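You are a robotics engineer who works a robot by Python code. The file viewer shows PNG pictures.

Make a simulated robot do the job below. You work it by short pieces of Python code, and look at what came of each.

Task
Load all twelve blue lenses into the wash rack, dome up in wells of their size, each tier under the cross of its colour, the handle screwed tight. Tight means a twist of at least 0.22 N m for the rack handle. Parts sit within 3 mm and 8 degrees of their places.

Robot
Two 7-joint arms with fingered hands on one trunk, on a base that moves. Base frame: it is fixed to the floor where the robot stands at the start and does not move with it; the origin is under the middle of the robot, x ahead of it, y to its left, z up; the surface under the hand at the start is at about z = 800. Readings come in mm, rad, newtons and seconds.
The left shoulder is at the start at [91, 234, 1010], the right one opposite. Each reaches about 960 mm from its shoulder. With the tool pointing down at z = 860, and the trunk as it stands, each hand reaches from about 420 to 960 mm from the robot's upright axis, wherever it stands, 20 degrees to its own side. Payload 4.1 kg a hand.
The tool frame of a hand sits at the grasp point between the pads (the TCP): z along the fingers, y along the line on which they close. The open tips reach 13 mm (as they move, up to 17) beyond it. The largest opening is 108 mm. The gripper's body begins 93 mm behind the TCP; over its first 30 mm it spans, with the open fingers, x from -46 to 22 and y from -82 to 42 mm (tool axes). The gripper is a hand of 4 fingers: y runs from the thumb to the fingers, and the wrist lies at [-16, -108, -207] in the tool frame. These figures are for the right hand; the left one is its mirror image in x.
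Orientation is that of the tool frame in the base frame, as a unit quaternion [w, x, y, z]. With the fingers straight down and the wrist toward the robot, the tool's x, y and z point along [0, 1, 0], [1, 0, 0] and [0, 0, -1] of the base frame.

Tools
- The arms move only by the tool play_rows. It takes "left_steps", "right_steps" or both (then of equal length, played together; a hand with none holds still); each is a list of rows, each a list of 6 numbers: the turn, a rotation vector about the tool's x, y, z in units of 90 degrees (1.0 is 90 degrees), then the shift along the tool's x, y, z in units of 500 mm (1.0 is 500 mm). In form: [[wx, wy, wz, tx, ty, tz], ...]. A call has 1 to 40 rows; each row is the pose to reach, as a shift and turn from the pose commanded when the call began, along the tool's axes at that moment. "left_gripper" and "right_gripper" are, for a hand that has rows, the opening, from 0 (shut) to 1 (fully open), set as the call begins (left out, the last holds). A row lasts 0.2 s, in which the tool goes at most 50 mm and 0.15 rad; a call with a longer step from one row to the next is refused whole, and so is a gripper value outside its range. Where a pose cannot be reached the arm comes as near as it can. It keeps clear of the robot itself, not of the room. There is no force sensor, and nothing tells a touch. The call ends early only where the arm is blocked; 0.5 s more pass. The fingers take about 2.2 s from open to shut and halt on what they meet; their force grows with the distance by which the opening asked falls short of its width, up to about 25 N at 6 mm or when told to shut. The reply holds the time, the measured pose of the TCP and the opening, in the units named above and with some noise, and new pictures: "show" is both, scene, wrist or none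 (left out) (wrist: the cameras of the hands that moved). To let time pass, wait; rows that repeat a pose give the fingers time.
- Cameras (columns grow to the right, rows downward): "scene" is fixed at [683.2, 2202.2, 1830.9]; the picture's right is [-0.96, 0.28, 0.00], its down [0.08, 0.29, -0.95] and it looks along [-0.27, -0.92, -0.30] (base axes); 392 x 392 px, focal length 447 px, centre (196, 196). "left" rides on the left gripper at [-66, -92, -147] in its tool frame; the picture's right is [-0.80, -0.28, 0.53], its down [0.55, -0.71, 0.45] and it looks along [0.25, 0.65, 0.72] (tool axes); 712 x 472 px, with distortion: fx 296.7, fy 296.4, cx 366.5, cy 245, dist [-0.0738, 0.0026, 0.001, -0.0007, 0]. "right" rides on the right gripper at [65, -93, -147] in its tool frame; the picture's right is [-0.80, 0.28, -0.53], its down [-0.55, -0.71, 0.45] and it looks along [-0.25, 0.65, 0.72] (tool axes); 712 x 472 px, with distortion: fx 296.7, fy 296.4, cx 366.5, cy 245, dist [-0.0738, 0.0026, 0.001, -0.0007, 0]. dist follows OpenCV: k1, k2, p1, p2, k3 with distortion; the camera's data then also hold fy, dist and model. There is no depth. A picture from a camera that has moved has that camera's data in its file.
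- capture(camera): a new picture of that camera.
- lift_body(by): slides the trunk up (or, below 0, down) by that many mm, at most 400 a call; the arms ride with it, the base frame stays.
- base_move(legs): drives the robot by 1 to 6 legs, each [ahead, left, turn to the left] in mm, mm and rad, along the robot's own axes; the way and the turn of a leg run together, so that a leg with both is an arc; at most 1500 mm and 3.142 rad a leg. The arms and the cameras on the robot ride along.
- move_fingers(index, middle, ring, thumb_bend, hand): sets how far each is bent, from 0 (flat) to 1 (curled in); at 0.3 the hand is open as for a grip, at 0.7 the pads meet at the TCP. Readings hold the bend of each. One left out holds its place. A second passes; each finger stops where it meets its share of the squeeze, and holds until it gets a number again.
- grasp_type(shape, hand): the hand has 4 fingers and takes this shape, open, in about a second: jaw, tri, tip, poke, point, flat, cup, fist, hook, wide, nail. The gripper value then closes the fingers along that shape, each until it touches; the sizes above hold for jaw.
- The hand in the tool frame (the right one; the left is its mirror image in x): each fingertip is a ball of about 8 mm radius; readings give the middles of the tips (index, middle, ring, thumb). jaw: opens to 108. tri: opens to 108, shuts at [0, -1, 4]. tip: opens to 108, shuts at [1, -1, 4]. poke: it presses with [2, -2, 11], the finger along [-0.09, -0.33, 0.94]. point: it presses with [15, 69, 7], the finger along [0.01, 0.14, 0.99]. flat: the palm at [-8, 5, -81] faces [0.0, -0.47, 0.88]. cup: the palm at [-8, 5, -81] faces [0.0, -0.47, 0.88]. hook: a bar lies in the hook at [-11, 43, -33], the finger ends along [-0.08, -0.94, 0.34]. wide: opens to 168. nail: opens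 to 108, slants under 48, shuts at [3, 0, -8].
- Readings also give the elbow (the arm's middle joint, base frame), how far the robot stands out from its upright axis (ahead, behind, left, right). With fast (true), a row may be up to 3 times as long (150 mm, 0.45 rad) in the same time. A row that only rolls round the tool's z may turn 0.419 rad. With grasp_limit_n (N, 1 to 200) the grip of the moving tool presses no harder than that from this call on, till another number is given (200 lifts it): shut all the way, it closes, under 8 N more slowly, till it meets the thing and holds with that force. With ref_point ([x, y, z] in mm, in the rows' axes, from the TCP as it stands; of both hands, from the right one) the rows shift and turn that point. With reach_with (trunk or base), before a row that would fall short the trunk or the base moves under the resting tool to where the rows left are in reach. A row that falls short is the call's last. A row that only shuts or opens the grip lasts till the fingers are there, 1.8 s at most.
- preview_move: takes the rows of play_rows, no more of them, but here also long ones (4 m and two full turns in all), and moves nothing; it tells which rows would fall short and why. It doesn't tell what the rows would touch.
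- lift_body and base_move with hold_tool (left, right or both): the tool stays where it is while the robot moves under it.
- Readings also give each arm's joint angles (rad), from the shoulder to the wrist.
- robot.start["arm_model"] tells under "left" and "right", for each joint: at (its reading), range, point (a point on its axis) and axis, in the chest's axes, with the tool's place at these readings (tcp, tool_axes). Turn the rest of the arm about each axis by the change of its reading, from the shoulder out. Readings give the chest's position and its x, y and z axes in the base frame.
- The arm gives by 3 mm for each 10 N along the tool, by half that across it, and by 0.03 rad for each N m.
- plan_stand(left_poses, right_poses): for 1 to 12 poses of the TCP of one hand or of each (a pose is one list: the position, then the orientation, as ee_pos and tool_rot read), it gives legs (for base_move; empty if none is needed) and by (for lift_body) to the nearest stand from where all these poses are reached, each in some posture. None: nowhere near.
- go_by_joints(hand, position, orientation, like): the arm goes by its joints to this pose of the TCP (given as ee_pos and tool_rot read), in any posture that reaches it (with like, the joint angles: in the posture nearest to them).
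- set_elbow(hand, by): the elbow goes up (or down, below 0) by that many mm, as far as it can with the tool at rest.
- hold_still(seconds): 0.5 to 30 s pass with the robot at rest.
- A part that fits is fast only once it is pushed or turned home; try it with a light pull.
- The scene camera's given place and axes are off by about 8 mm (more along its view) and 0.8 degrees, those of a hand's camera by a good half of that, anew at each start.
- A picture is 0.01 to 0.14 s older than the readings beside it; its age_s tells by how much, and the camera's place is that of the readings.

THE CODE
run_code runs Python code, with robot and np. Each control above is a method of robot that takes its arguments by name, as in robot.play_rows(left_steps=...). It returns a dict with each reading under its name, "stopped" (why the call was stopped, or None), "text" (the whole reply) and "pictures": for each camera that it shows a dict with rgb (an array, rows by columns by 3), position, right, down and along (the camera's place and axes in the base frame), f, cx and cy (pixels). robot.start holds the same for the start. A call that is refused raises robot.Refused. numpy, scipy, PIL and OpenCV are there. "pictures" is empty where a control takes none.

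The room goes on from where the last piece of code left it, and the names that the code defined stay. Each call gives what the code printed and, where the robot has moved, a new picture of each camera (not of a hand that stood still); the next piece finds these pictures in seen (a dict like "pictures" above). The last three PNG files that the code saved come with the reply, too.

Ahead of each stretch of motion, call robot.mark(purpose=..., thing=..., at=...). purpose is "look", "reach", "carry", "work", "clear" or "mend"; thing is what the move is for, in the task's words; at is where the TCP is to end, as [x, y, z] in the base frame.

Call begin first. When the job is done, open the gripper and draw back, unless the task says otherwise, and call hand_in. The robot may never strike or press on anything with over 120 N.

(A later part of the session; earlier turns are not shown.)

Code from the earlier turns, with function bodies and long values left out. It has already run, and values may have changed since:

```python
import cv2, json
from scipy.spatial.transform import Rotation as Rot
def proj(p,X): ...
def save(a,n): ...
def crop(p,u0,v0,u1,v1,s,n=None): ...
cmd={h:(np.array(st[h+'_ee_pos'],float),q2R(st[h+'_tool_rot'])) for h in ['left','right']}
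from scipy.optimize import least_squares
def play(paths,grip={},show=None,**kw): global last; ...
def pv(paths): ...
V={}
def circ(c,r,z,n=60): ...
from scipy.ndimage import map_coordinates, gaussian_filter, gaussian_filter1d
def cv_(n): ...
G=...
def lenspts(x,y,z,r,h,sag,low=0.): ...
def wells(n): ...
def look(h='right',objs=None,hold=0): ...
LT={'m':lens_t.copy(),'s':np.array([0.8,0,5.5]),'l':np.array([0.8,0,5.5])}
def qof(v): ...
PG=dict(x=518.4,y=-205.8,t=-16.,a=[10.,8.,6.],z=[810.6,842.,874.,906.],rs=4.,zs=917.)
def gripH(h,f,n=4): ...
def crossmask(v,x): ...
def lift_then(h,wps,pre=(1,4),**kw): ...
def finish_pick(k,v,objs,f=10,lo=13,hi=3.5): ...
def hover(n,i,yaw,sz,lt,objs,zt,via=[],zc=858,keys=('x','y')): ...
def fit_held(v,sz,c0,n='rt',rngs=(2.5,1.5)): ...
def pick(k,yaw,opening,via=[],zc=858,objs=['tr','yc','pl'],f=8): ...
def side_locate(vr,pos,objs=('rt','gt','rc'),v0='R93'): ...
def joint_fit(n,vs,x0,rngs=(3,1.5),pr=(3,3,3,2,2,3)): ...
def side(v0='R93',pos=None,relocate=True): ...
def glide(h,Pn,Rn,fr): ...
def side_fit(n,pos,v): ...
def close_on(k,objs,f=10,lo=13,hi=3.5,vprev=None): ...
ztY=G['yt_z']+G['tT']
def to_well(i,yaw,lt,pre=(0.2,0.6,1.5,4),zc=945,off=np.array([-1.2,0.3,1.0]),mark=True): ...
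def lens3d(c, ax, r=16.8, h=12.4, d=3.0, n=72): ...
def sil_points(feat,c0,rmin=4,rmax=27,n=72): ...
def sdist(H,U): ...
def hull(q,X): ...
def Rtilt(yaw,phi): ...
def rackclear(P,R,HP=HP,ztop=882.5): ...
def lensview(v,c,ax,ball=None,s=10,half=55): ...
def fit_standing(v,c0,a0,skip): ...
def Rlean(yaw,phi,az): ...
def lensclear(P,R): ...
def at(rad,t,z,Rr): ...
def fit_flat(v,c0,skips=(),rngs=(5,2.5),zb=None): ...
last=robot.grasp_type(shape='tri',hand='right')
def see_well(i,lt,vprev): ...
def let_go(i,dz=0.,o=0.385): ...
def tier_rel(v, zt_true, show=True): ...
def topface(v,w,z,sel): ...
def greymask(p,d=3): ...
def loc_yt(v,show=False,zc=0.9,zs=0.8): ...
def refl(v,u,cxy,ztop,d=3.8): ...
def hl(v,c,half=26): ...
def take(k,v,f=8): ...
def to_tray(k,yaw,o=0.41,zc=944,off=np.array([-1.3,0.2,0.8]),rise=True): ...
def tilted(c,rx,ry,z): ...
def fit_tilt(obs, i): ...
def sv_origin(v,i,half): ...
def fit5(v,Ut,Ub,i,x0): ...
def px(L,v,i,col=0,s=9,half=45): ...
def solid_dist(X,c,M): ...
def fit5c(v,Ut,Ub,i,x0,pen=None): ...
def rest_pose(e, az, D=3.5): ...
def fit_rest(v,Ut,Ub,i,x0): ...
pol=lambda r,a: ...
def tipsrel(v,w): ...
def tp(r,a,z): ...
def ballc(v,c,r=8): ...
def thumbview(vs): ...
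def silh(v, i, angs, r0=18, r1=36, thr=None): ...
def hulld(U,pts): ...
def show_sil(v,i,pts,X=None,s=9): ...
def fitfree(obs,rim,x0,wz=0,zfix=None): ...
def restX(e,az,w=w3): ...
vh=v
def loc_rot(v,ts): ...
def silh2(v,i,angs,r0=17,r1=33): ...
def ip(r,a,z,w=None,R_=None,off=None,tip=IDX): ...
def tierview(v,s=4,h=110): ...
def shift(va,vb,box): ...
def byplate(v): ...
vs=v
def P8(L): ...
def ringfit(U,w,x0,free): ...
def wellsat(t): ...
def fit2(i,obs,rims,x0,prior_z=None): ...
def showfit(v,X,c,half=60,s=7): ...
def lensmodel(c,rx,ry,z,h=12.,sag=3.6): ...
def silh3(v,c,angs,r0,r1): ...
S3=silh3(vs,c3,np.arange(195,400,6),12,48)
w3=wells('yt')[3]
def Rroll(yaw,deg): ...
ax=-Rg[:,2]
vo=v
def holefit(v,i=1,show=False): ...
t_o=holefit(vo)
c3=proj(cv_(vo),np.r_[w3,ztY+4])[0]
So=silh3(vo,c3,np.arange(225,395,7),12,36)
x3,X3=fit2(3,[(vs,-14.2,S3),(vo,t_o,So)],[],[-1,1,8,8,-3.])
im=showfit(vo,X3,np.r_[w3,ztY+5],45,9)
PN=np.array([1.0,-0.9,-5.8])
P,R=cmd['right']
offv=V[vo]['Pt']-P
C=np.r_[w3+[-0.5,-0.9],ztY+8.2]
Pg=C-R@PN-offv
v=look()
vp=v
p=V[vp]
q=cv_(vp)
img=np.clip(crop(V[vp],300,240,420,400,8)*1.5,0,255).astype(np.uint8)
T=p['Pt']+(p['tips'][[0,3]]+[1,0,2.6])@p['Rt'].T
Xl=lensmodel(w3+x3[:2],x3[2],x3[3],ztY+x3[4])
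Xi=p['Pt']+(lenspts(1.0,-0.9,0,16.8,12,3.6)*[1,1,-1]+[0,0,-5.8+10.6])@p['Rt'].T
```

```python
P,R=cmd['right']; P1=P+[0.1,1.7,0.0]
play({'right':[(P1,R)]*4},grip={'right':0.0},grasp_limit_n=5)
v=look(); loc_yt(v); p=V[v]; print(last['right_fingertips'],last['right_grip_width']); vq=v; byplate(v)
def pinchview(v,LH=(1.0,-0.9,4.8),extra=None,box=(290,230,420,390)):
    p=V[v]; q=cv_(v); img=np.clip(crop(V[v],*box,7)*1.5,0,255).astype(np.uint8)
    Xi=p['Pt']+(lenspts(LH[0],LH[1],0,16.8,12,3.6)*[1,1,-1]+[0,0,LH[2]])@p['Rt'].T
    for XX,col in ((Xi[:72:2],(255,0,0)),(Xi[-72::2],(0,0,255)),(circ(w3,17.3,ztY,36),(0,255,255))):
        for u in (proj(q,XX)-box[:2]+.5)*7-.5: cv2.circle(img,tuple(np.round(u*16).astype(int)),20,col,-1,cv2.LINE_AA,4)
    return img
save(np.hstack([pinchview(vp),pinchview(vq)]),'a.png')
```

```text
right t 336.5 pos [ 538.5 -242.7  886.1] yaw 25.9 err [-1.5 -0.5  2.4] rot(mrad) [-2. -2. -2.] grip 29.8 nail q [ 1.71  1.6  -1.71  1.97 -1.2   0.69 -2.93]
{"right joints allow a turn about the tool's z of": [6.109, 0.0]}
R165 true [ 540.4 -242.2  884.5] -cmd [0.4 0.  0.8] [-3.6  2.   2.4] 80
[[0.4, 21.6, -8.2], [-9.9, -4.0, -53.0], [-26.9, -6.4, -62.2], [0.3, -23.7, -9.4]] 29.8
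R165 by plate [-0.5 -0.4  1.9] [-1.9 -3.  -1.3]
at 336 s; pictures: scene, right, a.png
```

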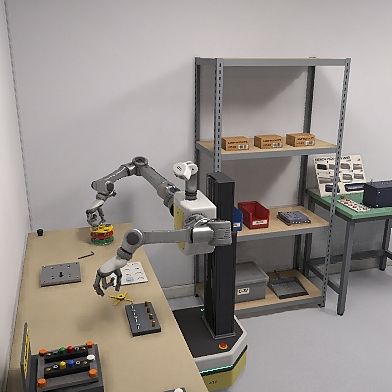

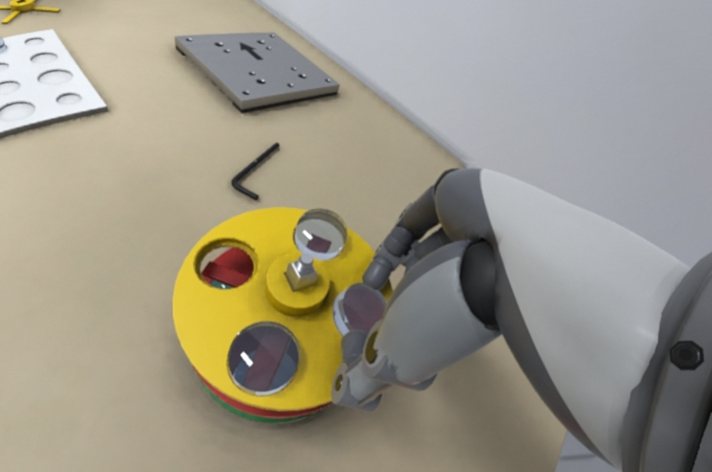

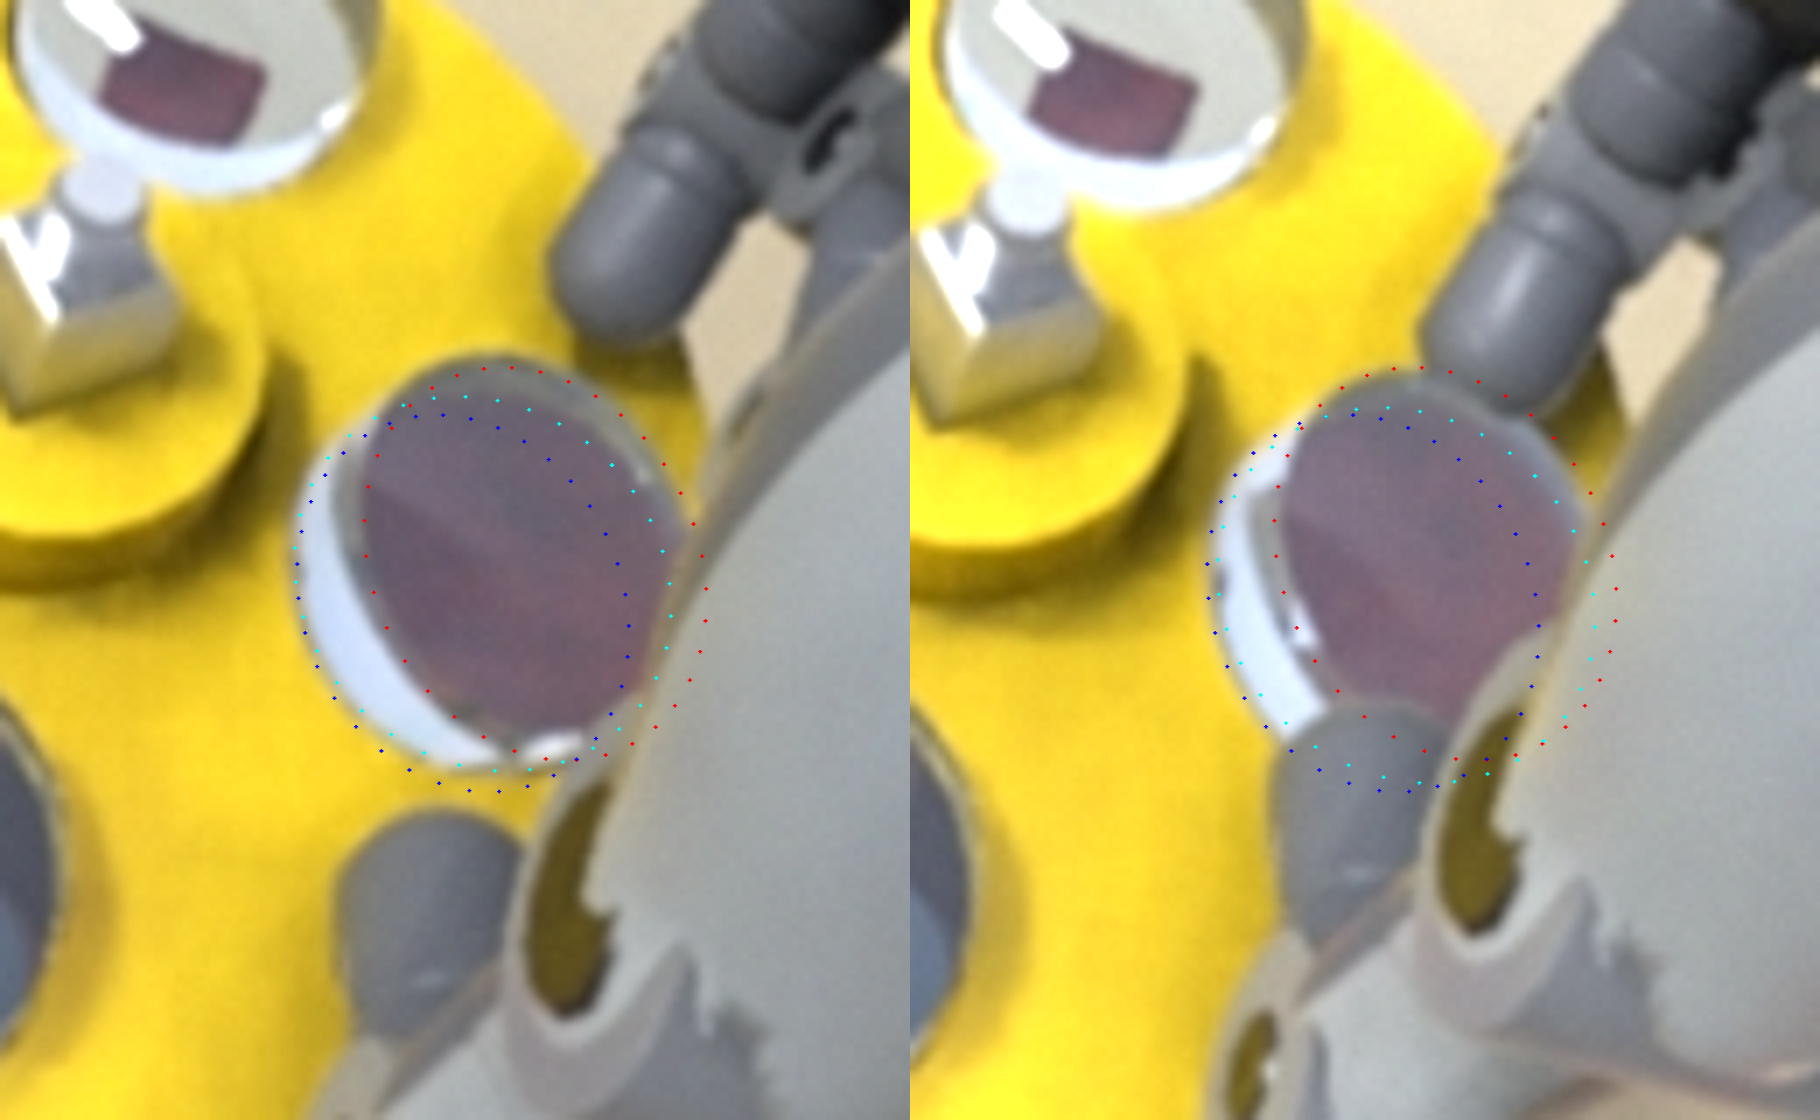

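```python
P,R=cmd['right']
play({'right':[(P+ax*d,R) for d in (0.6,1.6,3.0,4.5)]})
v=look(); loc_yt(v); p=V[v]; print(last['right_fingertips'],last['right_grip_width']); vr=v; byplate(v)
save(np.hstack([pinchview(vq),pinchview(vr)]),'a.png')
```

```text
right t 337.4 pos [ 540.2 -242.7  887.9] yaw 25.9 err [-0.3  0.5 -0.1] rot(mrad) [-3. -4. -2.] grip 29.4 nail q [ 1.71  1.6  -1.7   1.96 -1.19  0.7  -2.93]
{"right joints allow a turn about the tool's z of": [6.109, 0.0]}
R166 true [ 540.9 -242.3  887.4] -cmd [ 0.5  0.9 -0.6] [-4.4  2.7  0.3] 82
[[2.2, 21.4, -8.5], [-8.5, -3.2, -60.8], [-26.5, -5.8, -68.5], [0.3, -23.7, -9.4]] 29.4
R166 by plate [-0.3 -0.1  0.7] [-2.3 -2.2 -0.6]
at 337 s; pictures: scene, a.png
```

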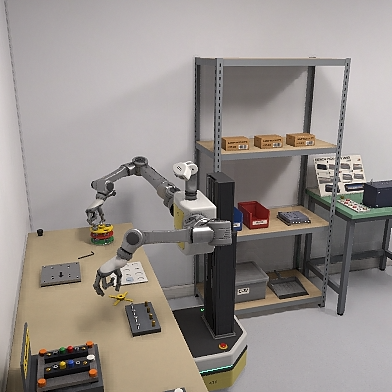

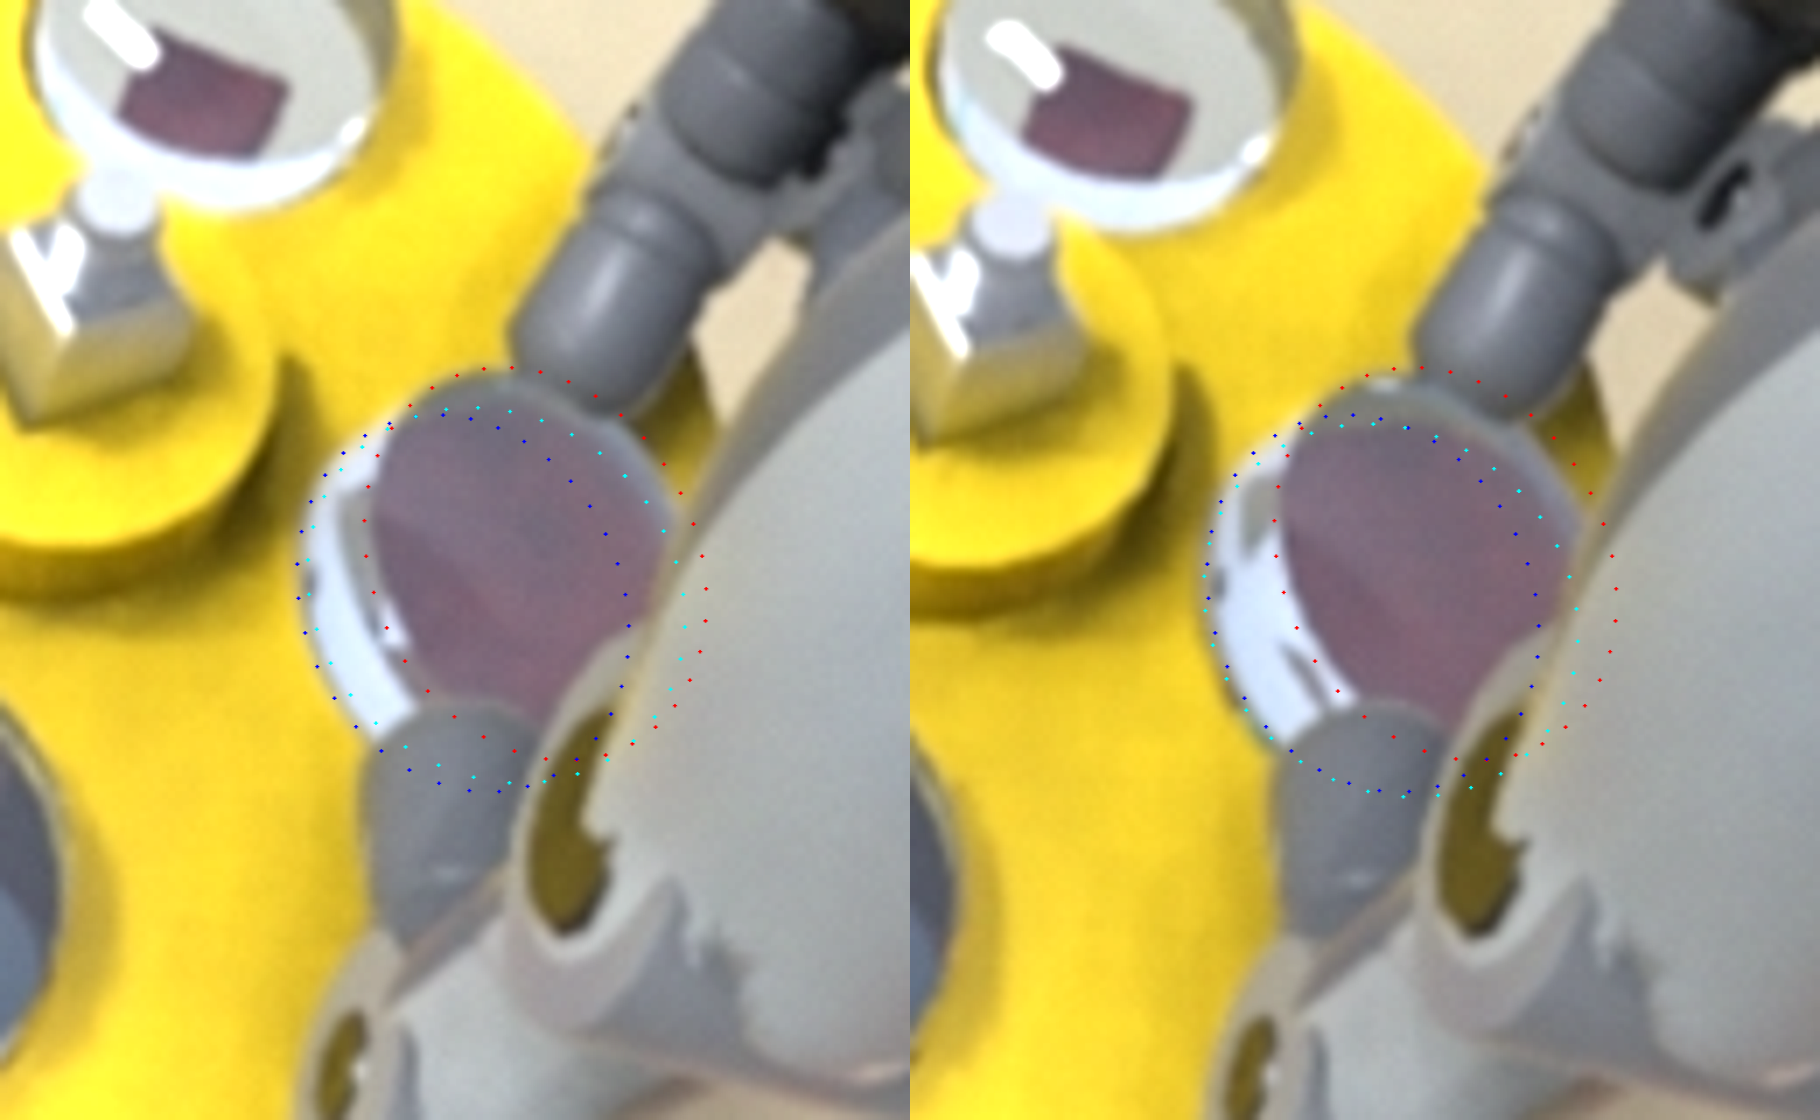

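```python
LH=np.array([1.0,-0.9,4.8]); P,R=cmd['right']; p=V[vr]; offv=p['Pt']-P
B0=p['Pt']+p['Rt']@LH; print('base rel. well',(B0-np.r_[w3,ztY]).round(2))
B1=np.r_[w3,ztY+1.3]; rows=[]
for f,fz in ((.12,.35),(.35,.7),(.62,.95),(.87,1),(1,1)):
    Rn=Rroll(26-5*f,13.5*(1-f)); B=np.r_[B0[:2]+(B1[:2]-B0[:2])*f,B0[2]+(B1[2]-B0[2])*fz]; rows.append((B-Rn@LH-offv,Rn))
assert pv({'right':rows}); play({'right':rows})
v=look(); loc_yt(v); p=V[v]; print(last['right_fingertips'],last['right_grip_width']); vt=v; byplate(v); holefit(v)
print('base rel. well',(p['Pt']+p['Rt']@LH-np.r_[w3,ztY]).round(2))
save(np.hstack([pinchview(vr),pinchview(vt)]),'a.png'); save(tierview(vt,6,125),'b.png')
```

```text
base rel. well [-1.2   1.19  0.73]
5 rows OK
right t 338.8 pos [ 538.9 -242.   891.5] yaw 20.9 err [-2.3  1.5  2.5] rot(mrad) [-1.  3. -1.] grip 29.4 nail q [ 1.86  1.54 -1.72  2.06 -1.58  0.85 -2.53]
{"right joints allow a turn about the tool's z of": [5.934, -0.175]}
R167 true [ 541.1 -242.2  889.7] -cmd [-0.1  1.3  0.8] [ 0.1  5.1 -0. ] 76
[[2.2, 21.4, -8.5], [-10.0, -2.8, -60.4], [-26.5, -5.8, -68.5], [0.3, -23.7, -9.4]] 29.4
R167 by plate [-1.5  0.3  2.4] [ 0.5  1.9 -3.2]
R167 shift [0.74 0.93] r 14.75 pitch r 42.83 tier angle -15.70 res 0.23
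base rel. well [-0.54  0.41  2.71]
at 339 s; pictures: scene, right, a.png, b.png
```

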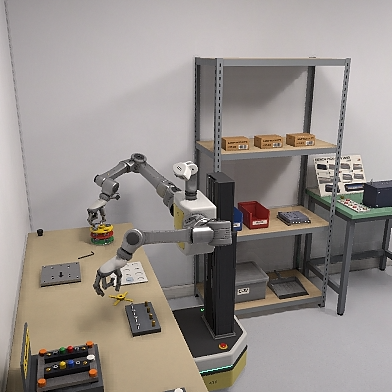

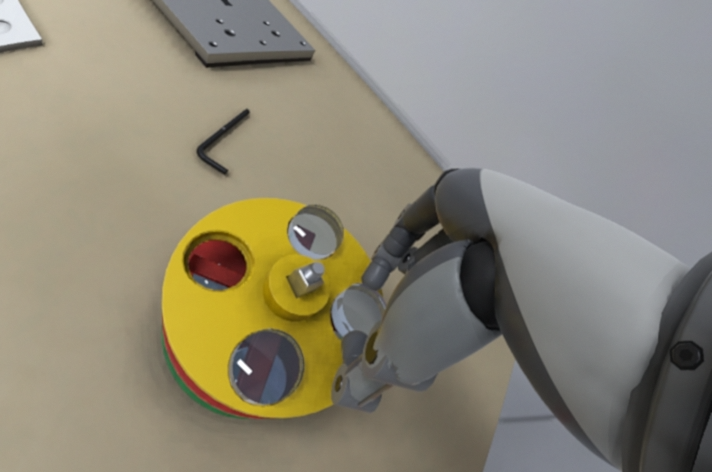

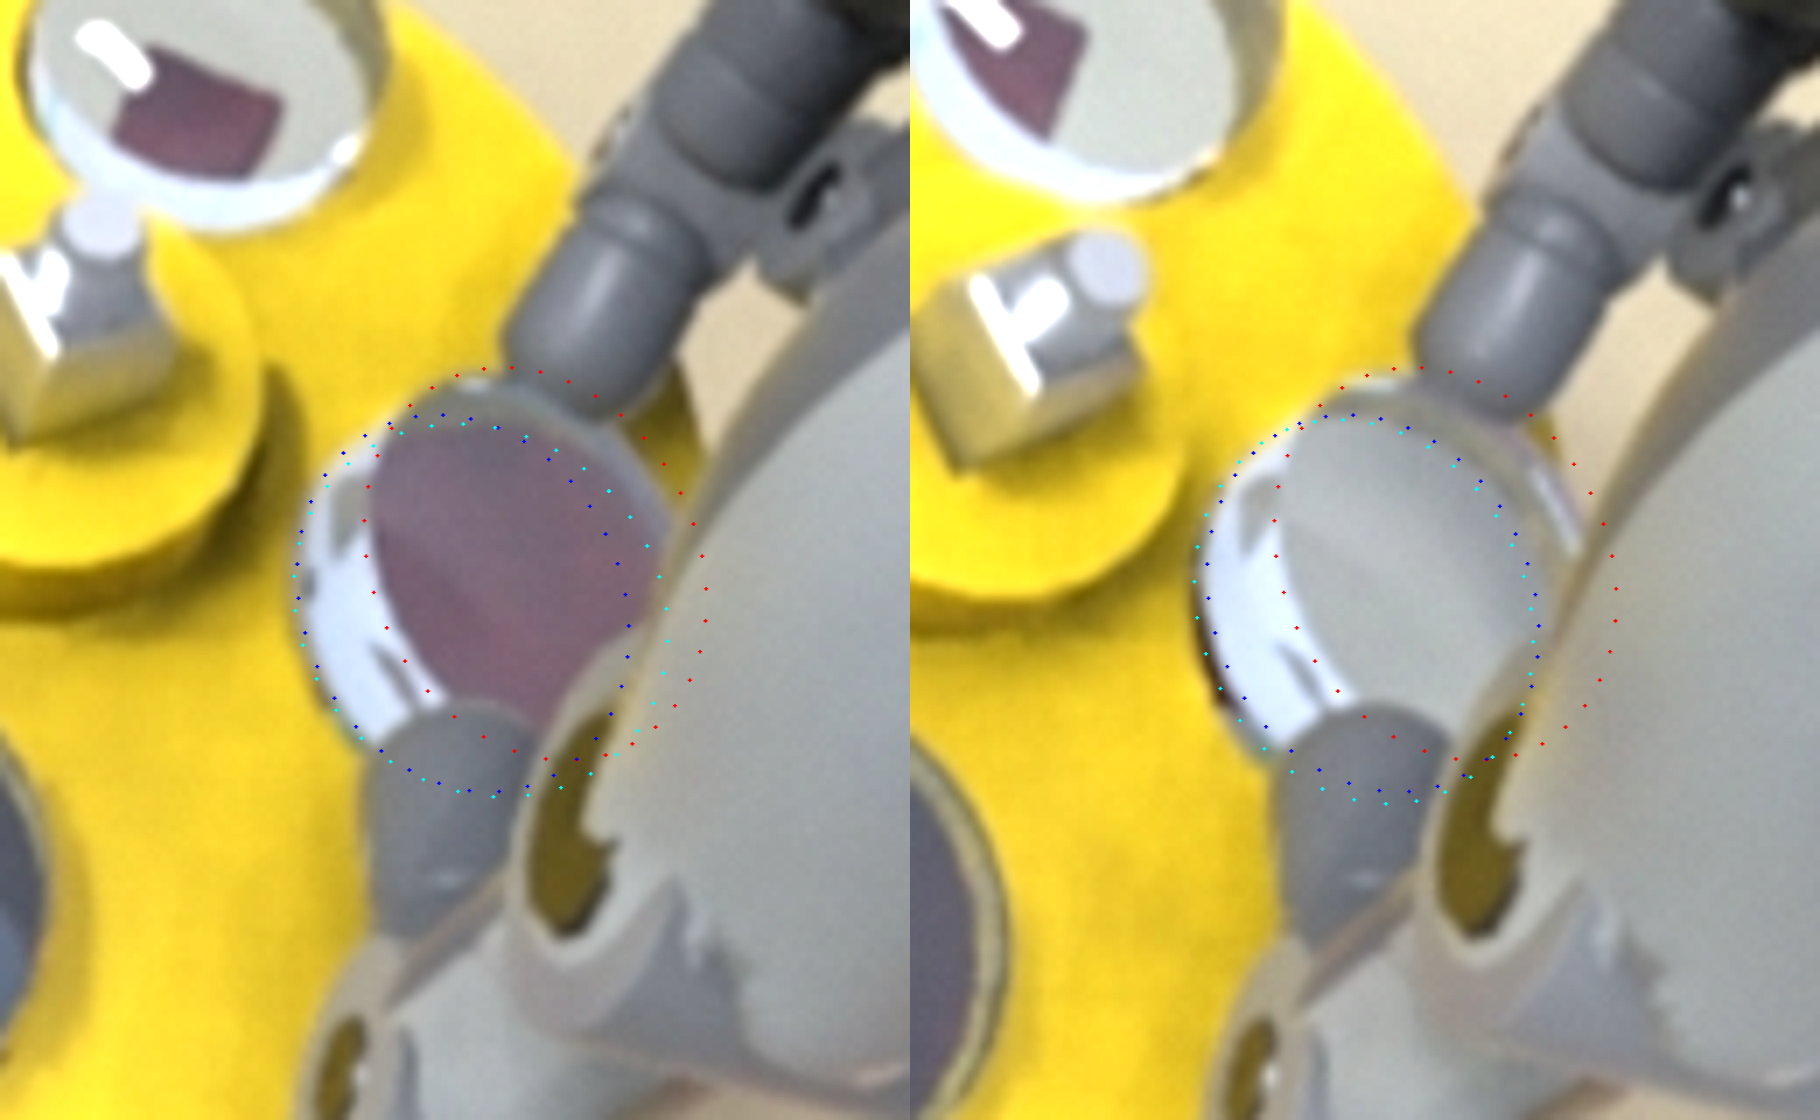

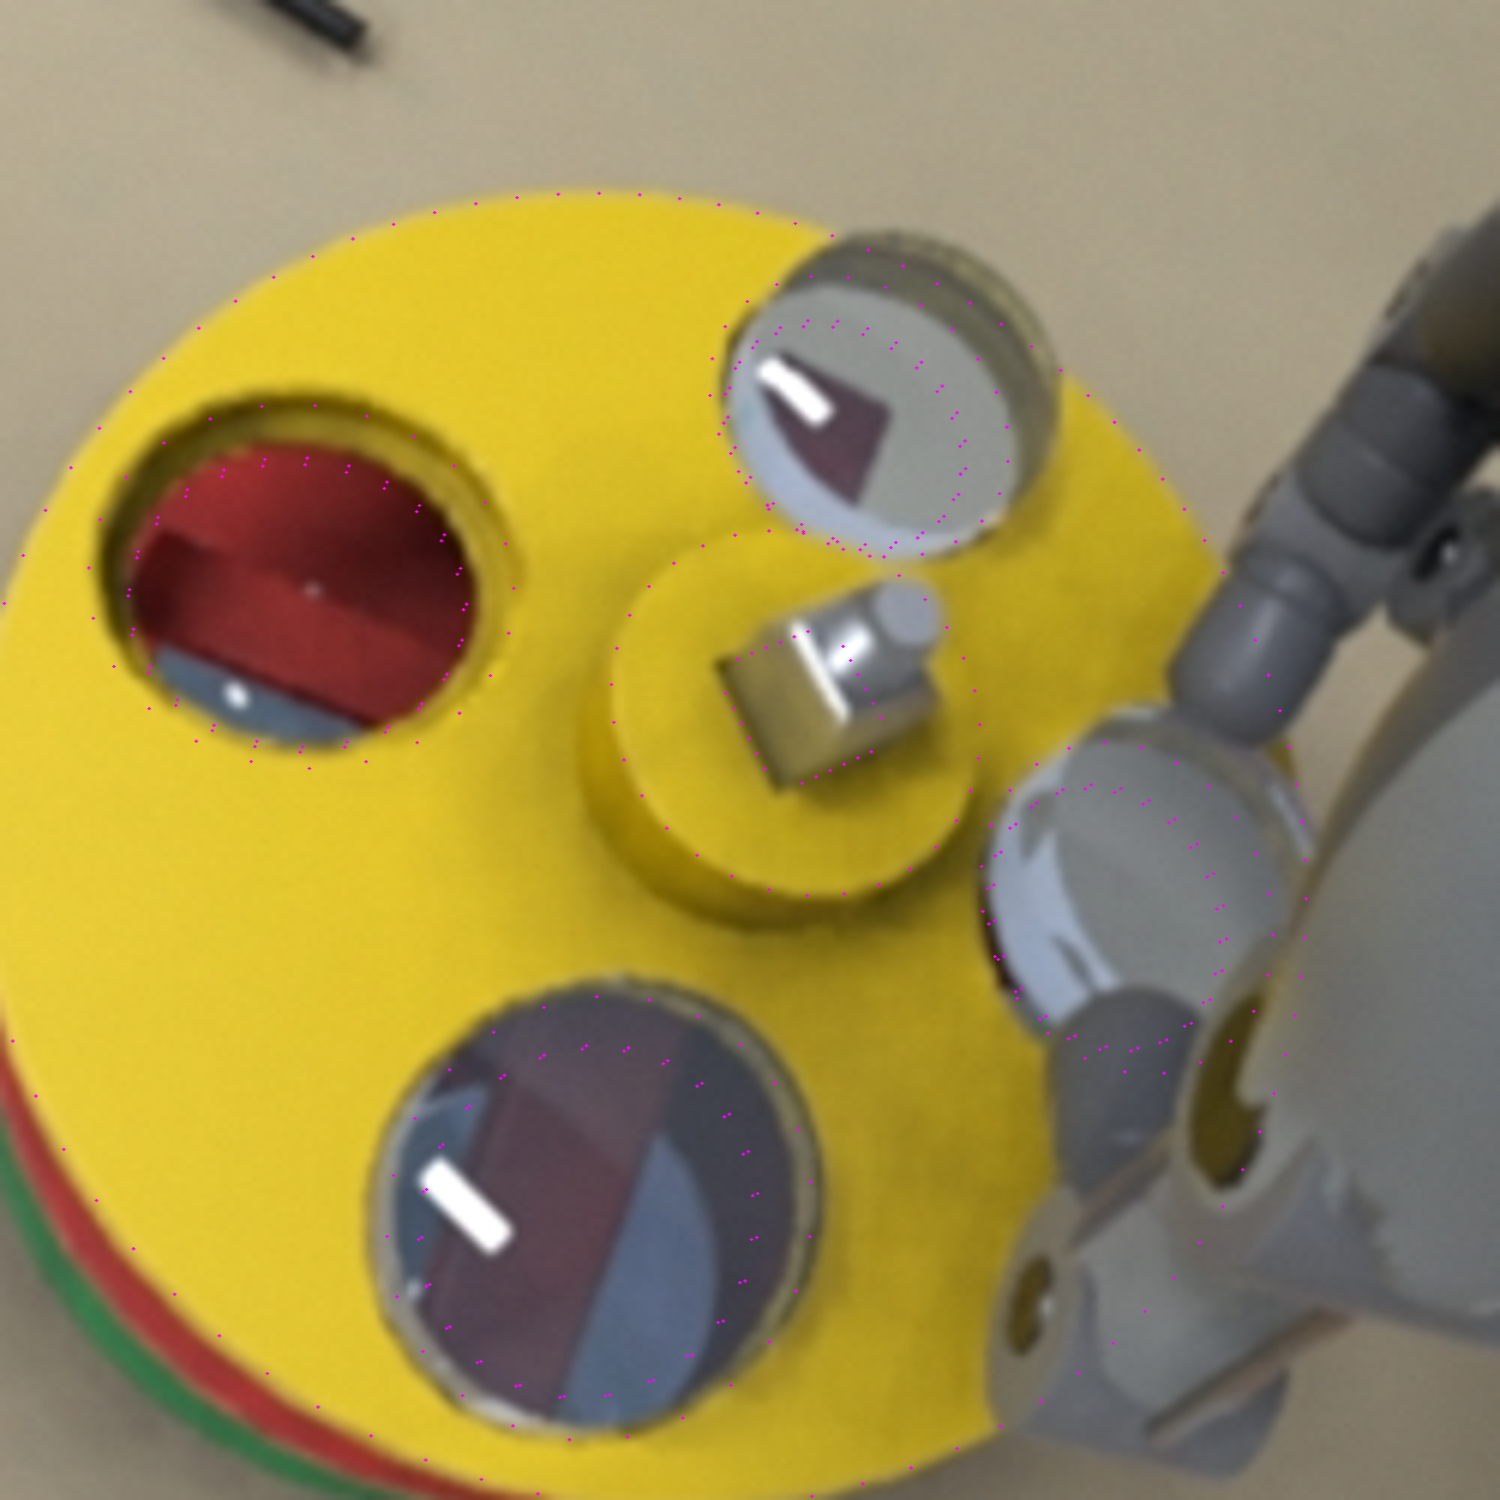

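```python
G['yt_t']=-15.7; G['ytl']=14.7; loc_yt(vt); holefit(vt); w3=wells('yt')[3]; print(LT['l'])
p=V[vt]; q=cv_(vt)
def P7(L): return (np.array(L,float)-[910,0]+.5)/7-.5+[290,230]
topP=P7([(1310,420),(1345,388),(1390,375),(1530,440),(1560,480),(1582,530),(1283,480),(1280,530),(1292,590),(1322,655),(1352,697)])
botP=P7([(1280,438),(1240,470),(1213,520),(1203,580),(1213,645),(1240,700),(1272,738)])
def inh(x,r=16.8,zz=0.):
    a=np.radians(np.arange(0,360,3)); M=Rot.from_rotvec(np.radians([x[3],x[4],0])).as_matrix(); return p['Pt']+(x[:3]+np.c_[r*np.cos(a),r*np.sin(a),0*a-zz]@M.T)@p['Rt'].T
for yfix in (-2,-1,0):
  for tp_ in (1.,.05):
    def f(x): return np.r_[sdist(proj(q,inh(x,x[5],12)).reshape(-1,1,2),topP),sdist(proj(q,inh(x,x[5],0)).reshape(-1,1,2),botP),(x[1]-yfix)*5,x[3:5]*tp_,(x[5]-16.6)*1]
    s=least_squares(f,[1,-1,4.8,.1,.1,16.6],diff_step=1e-2,loss='soft_l1',f_scale=.5); print(yfix,s.x.round(2),np.abs(s.fun[:18]).mean().round(2),'base-well',(p['Pt']+p['Rt']@s.x[:3]-np.r_[w3,ztY]).round(2))
save(np.clip(crop(V[vt],320,270,400,350,14)*1.5,0,255).astype(np.uint8),'a.png')
```

```text
R167 true [ 541.2 -242.1  889.8] -cmd [0.1 1.4 0.8] [-0.6  5.1  3.8] 81
R167 shift [-0.41  0.28] r 14.75 pitch r 42.84 tier angle -15.41 res 0.23
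[ 0.7 -0.2  4.8]
-2 [ 2.47 -2.    4.08  0.87  0.84 15.71] 0.39 base-well [-1.    2.02  3.46]
-2 [ 1.62 -2.    5.37  4.59  2.66 16.52] 0.15 base-well [-0.69  1.23  2.17]
-1 [ 1.71 -1.    5.78  0.94  0.89 15.92] 0.41 base-well [0.2  1.67 1.75]
-1 [ 0.87 -1.    7.09  4.64  2.76 16.74] 0.17 base-well [0.5  0.89 0.45]
0 [ 0.98 -0.    7.46  0.94  0.91 16.12] 0.44 base-well [1.39 1.35 0.07]
0 [ 0.05 -0.    8.86  4.84  2.85 17.  ] 0.18 base-well [ 1.72  0.48 -1.33]
at 339 s; pictures: a.png
```

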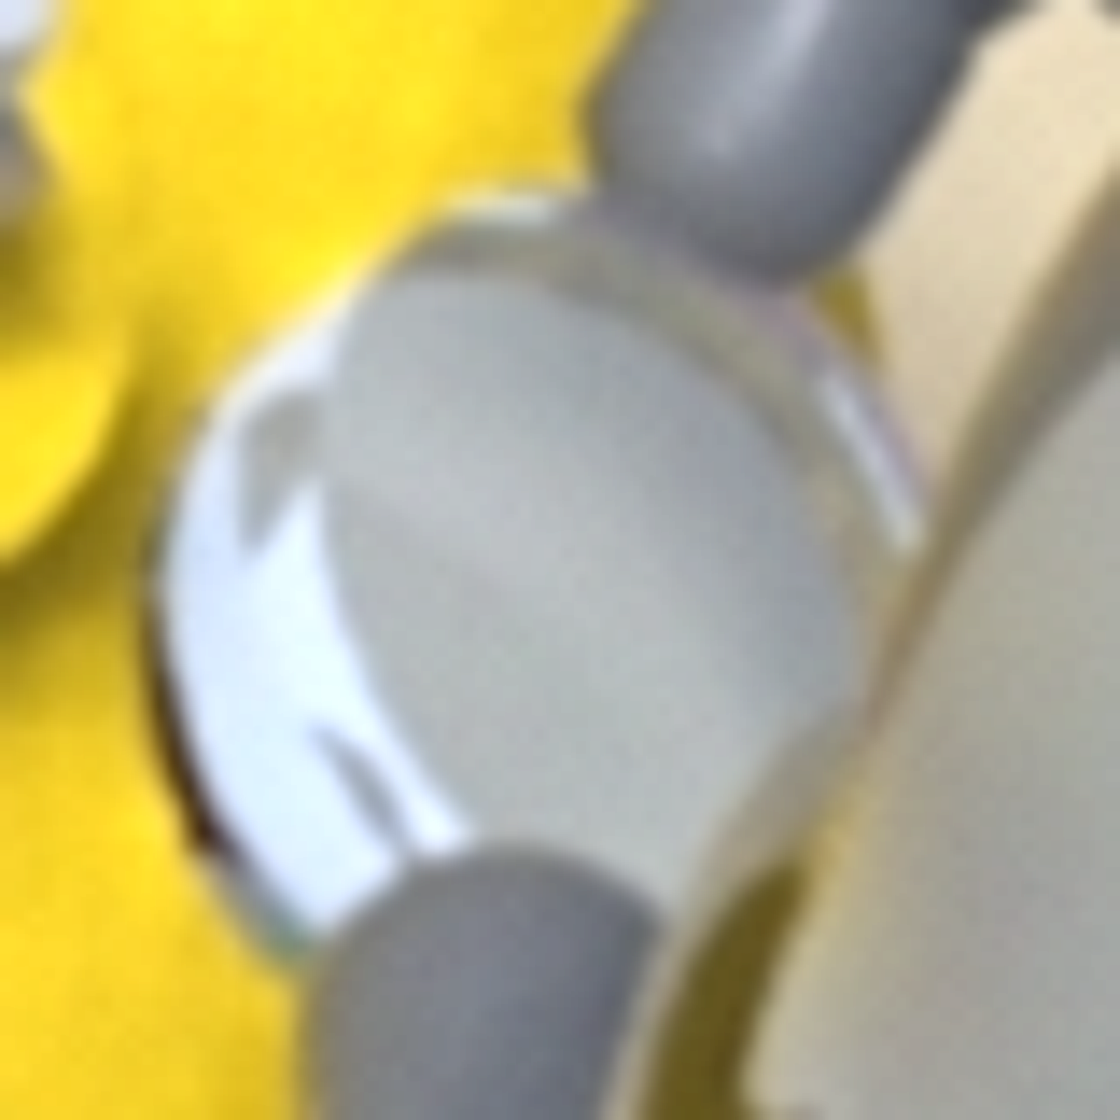

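```python
LH=np.array([1.7,-2.15,5.1]); TH=np.array([4.6,2.7]); P,R=cmd['right']; p=V[vt]; offv=p['Pt']-P
B0=p['Pt']+p['Rt']@LH; print((B0-np.r_[w3,ztY]).round(2))
wq=w3+pol(0.2,-60); Rn=R@Rot.from_rotvec(np.radians([-2.6,-1.5,0])).as_matrix()
B1=np.r_[wq,ztY+1.2]; Pn=B1-Rn@LH-offv; print(Pn-P)
play({'right':[(Pn+[0,0,.6],Rn),(Pn,Rn)]})
v=look(); loc_yt(v); p=V[v]; print(last['right_fingertips'],last['right_grip_width']); vu=v; holefit(v)
print('base rel. well',(p['Pt']+p['Rt']@LH-np.r_[w3,ztY]).round(2))
def pinchview(v,box=(315,265,405,355),s=10):
    p=V[v]; q=cv_(v); img=np.clip(crop(V[v],*box,s)*1.5,0,255).astype(np.uint8); M=Rot.from_rotvec(np.radians([TH[0],TH[1],0])).as_matrix()
    Xi=p['Pt']+((lenspts(0,0,0,16.6,12,3.6)*[1,1,-1])@M.T+LH)@p['Rt'].T
    for XX,col in ((Xi[:72:2],(255,0,0)),(Xi[-72::2],(0,0,255)),(circ(w3,17.3,ztY,36),(0,255,255))):
        for u in (proj(q,XX)-box[:2]+.5)*s-.5: cv2.circle(img,tuple(np.round(u*16).astype(int)),20,col,-1,cv2.LINE_AA,4)
    return img
save(np.hstack([pinchview(vt),pinchview(vu)]),'a.png')
```

```text
[-0.86  1.25  2.44]
[ 0.66449957 -1.39257387 -1.0950591 ]
right t 339.4 pos [ 540.6 -245.2  889.6] yaw 20.9 err [-1.2 -0.3  1.7] rot(mrad) [ 0.  1. -2.] grip 29.4 nail q [ 1.86  1.55 -1.71  2.1  -1.66  0.83 -2.48]
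{"right joints allow a turn about the tool's z of": [5.934, -0.175]}
R168 true [ 542.1 -243.7  888.4] -cmd [0.2 1.1 0.5] [-0.5  4.6  3.4] 81
[[2.2, 21.4, -8.5], [-10.0, -2.8, -60.4], [-26.5, -5.8, -68.5], [0.3, -23.7, -9.4]] 29.4
R168 shift [-0.3   0.34] r 14.65 pitch r 42.84 tier angle -15.56 res 0.23
base rel. well [ 0.24 -0.41  0.93]
at 339 s; pictures: scene, a.png
```

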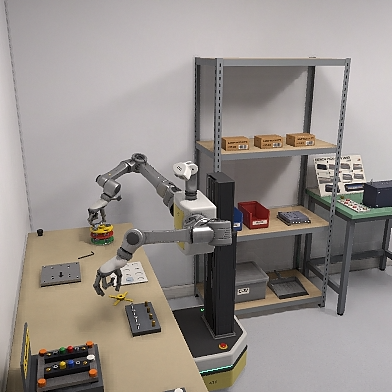

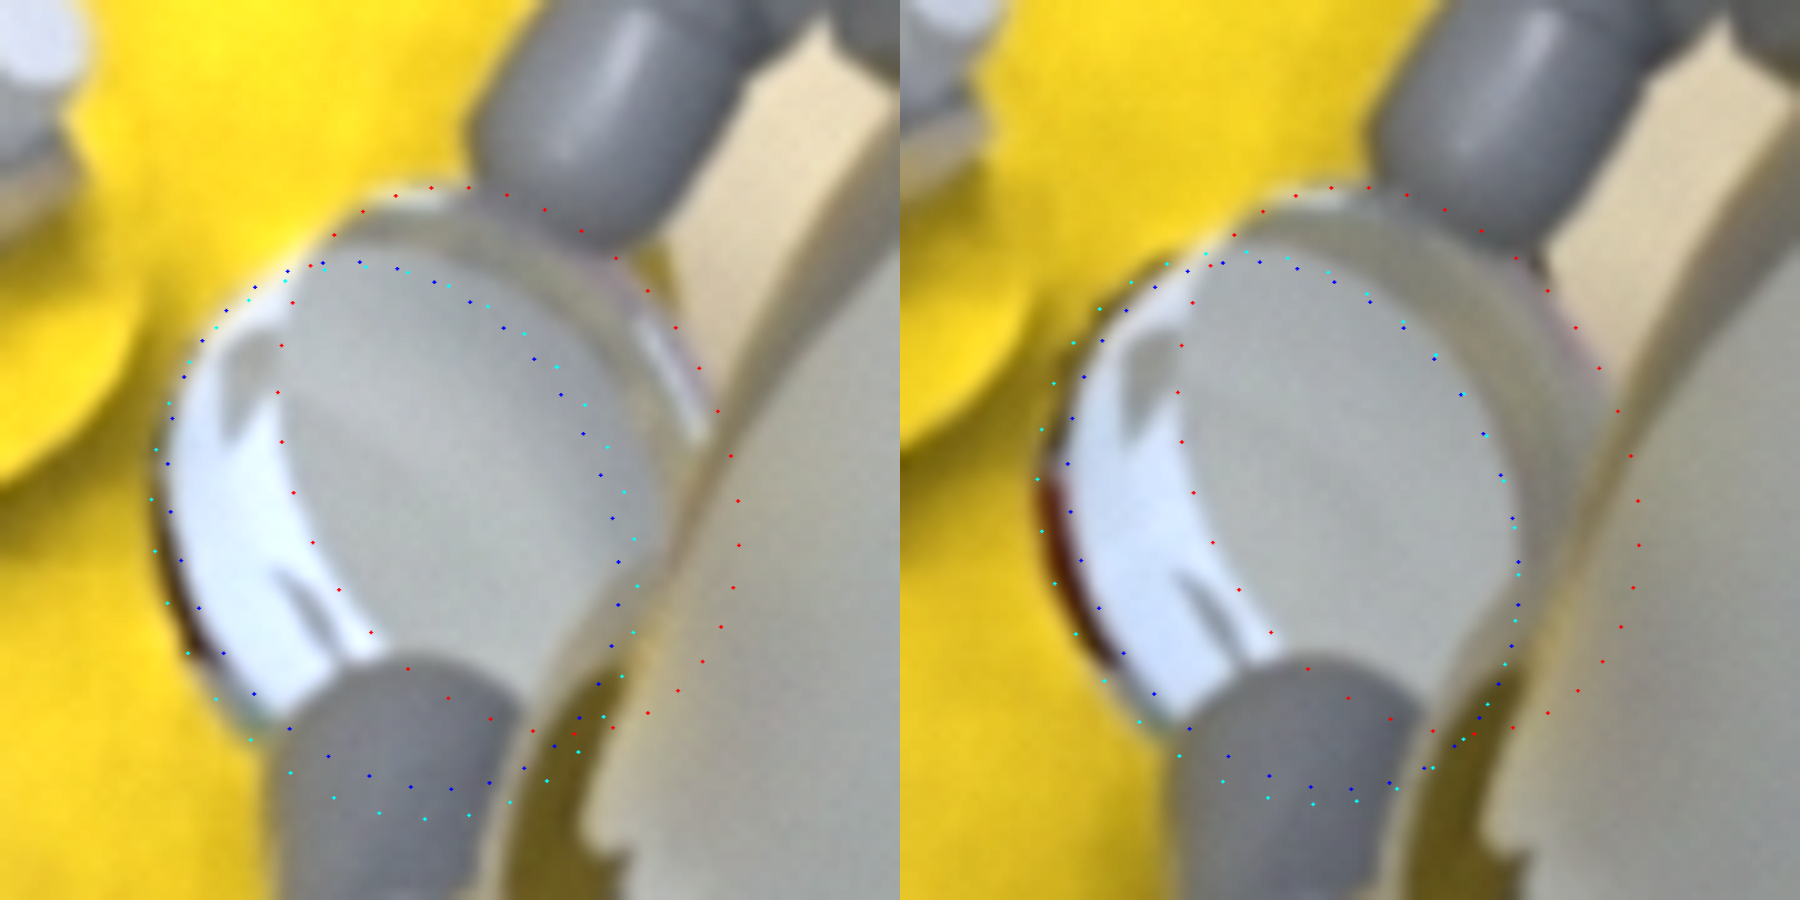

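```python
P,R=cmd['right']
play({'right':[(P+[-.05,.1,-d],R) for d in (1.0,2.2,3.2,3.9)]})
v=look(); loc_yt(v); p=V[v]; print(last['right_fingertips'],last['right_grip_width']); vw=v; holefit(v); byplate(vu); byplate(v)
print('base rel. well',(p['Pt']+p['Rt']@LH-np.r_[w3,ztY]).round(2))
save(np.hstack([pinchview(vu),pinchview(vw)]),'a.png')
```

```text
right t 340.3 pos [ 540.2 -245.3  886.4] yaw 20.9 err [-1.6 -0.5  2.4] rot(mrad) [-2.  1. -2.] grip 29.4 nail q [ 1.85  1.55 -1.72  2.1  -1.66  0.83 -2.48]
{"right joints allow a turn about the tool's z of": [5.934, -0.175]}
R169 true [ 541.9 -243.6  885.2] -cmd [0.2 1.2 1.3] [-3.   5.1  5.5] 81
[[2.2, 21.4, -8.5], [-10.0, -2.8, -60.4], [-26.5, -5.8, -68.5], [0.3, -23.7, -9.4]] 29.4
R169 shift [-0.17  0.44] r 14.65 pitch r 42.86 tier angle -15.79 res 0.21
R168 by plate [-0.4  0.3  1.5] [-0.1 -0.4 -0.3]
R169 by plate [-0.8  0.3  2.5] [-1.1  1.  -1.8]
base rel. well [ 0.12 -0.28 -2.24]
at 340 s; pictures: scene, right, a.png
```

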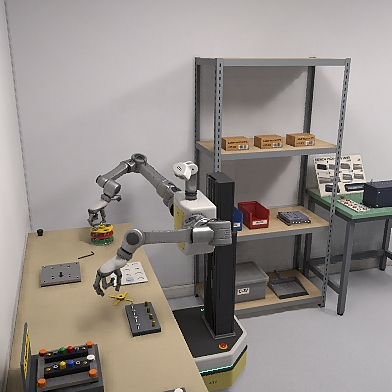

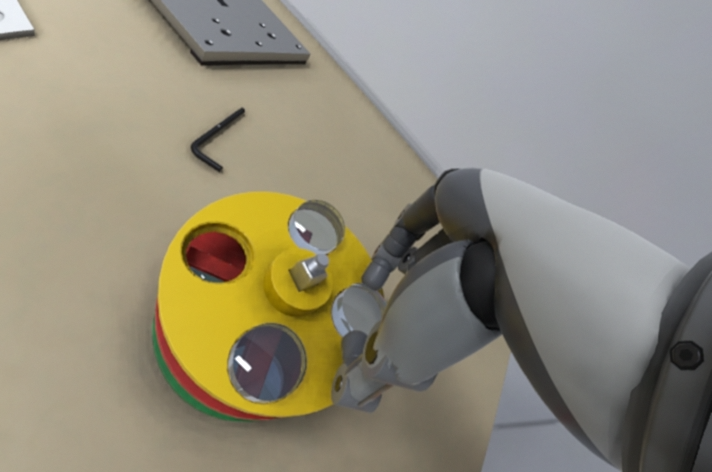

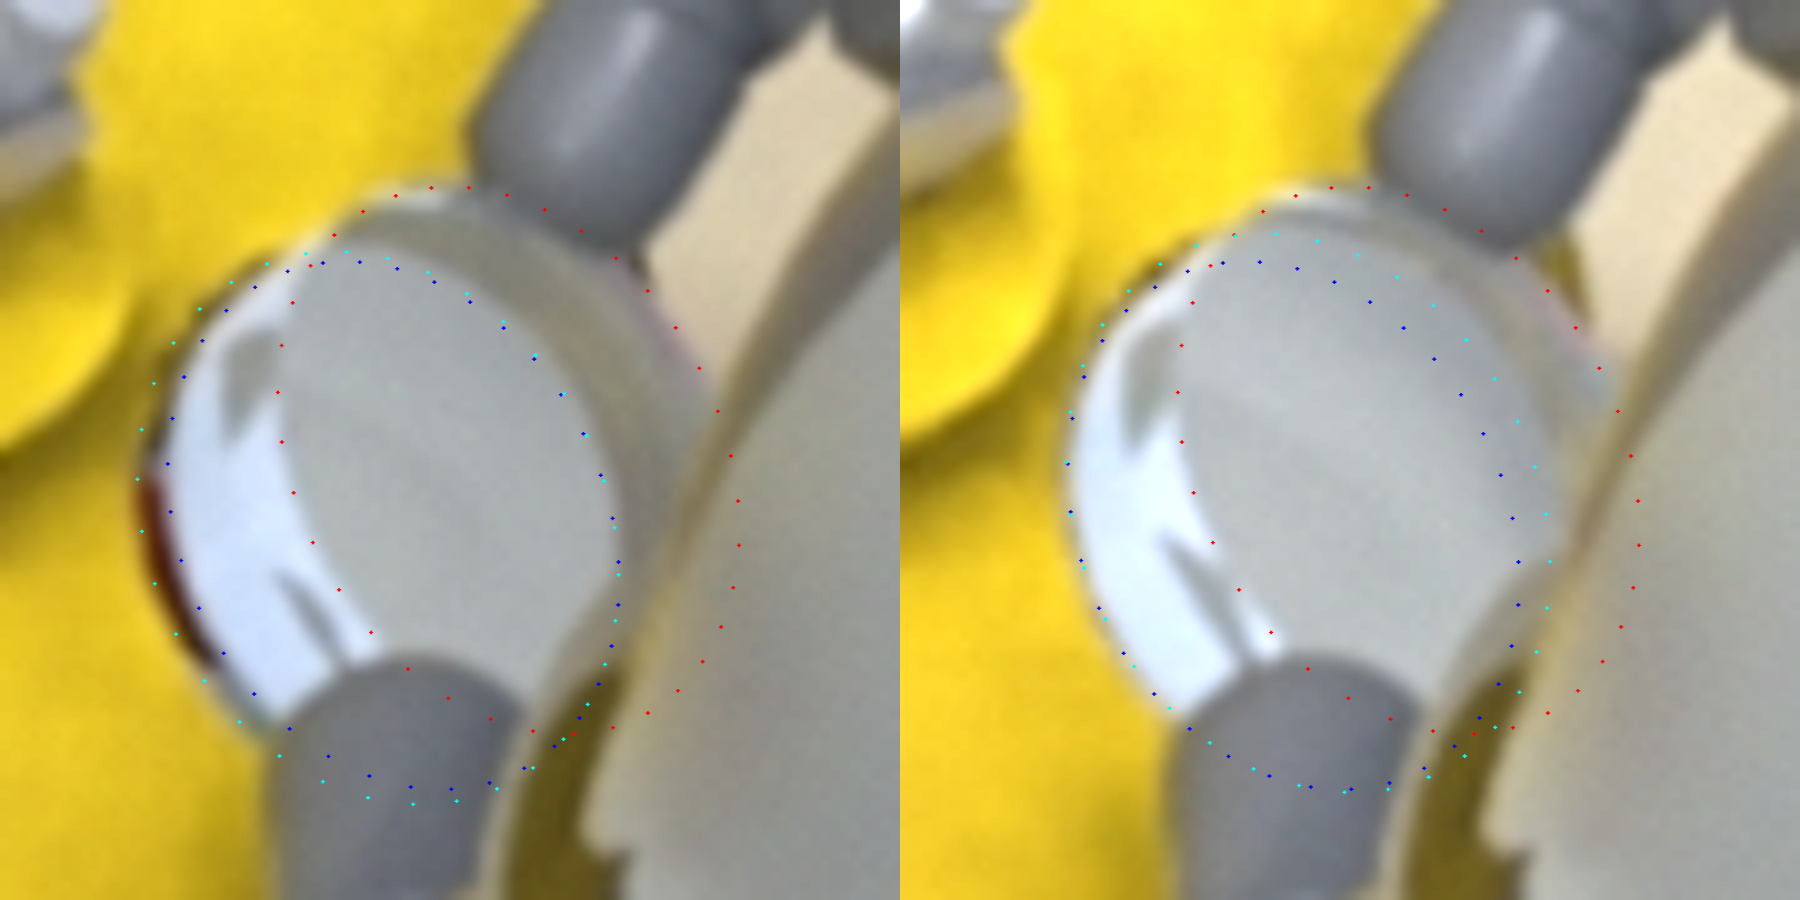

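```python
P,R=cmd['right']
robot.mark(purpose='clear',thing='blue lens',at=list(np.round(P+[0,0,30],1)))
play({'right':[(P+[0,0,-0.4],R)]*2},grip={'right':0.41})
v=look(); loc_yt(v); p=V[v]; print(last['right_fingertips'],last['right_grip_width']); vx=v; holefit(v)
Xs=lensmodel(w3,0,0,ztY-4.3)
save(np.hstack([showfit(v,Xs,np.r_[w3,ztY+5],45,10),showfit('R114',lensmodel(wellsat(-15.3)[2],0,0,ztY-4.3),np.r_[wells('yt')[2],ztY+5],45,10)]),'a.png')
```

```text
right t 342.0 pos [ 540.3 -243.7  886.7] yaw 21.0 err [-1.5  1.1  3.1] rot(mrad) [-1.  3. -1.] grip 46.5 nail q [ 1.85  1.54 -1.72  2.1  -1.66  0.83 -2.48]
{"right joints allow a turn about the tool's z of": [5.934, -0.175]}
R170 true [ 541.8 -242.7  885.1] -cmd [0.  2.1 1.5] [-10.1   9.5   2.1] 61
[[0.9, 29.1, -8.1], [-9.4, -4.0, -50.9], [-27.4, -7.9, -60.1], [-1.8, -34.2, -9.0]] 46.5
R170 shift [0.48 0.8 ] r 14.66 pitch r 42.87 tier angle -16.79 res 0.3
at 342 s; pictures: scene, right, a.png
```

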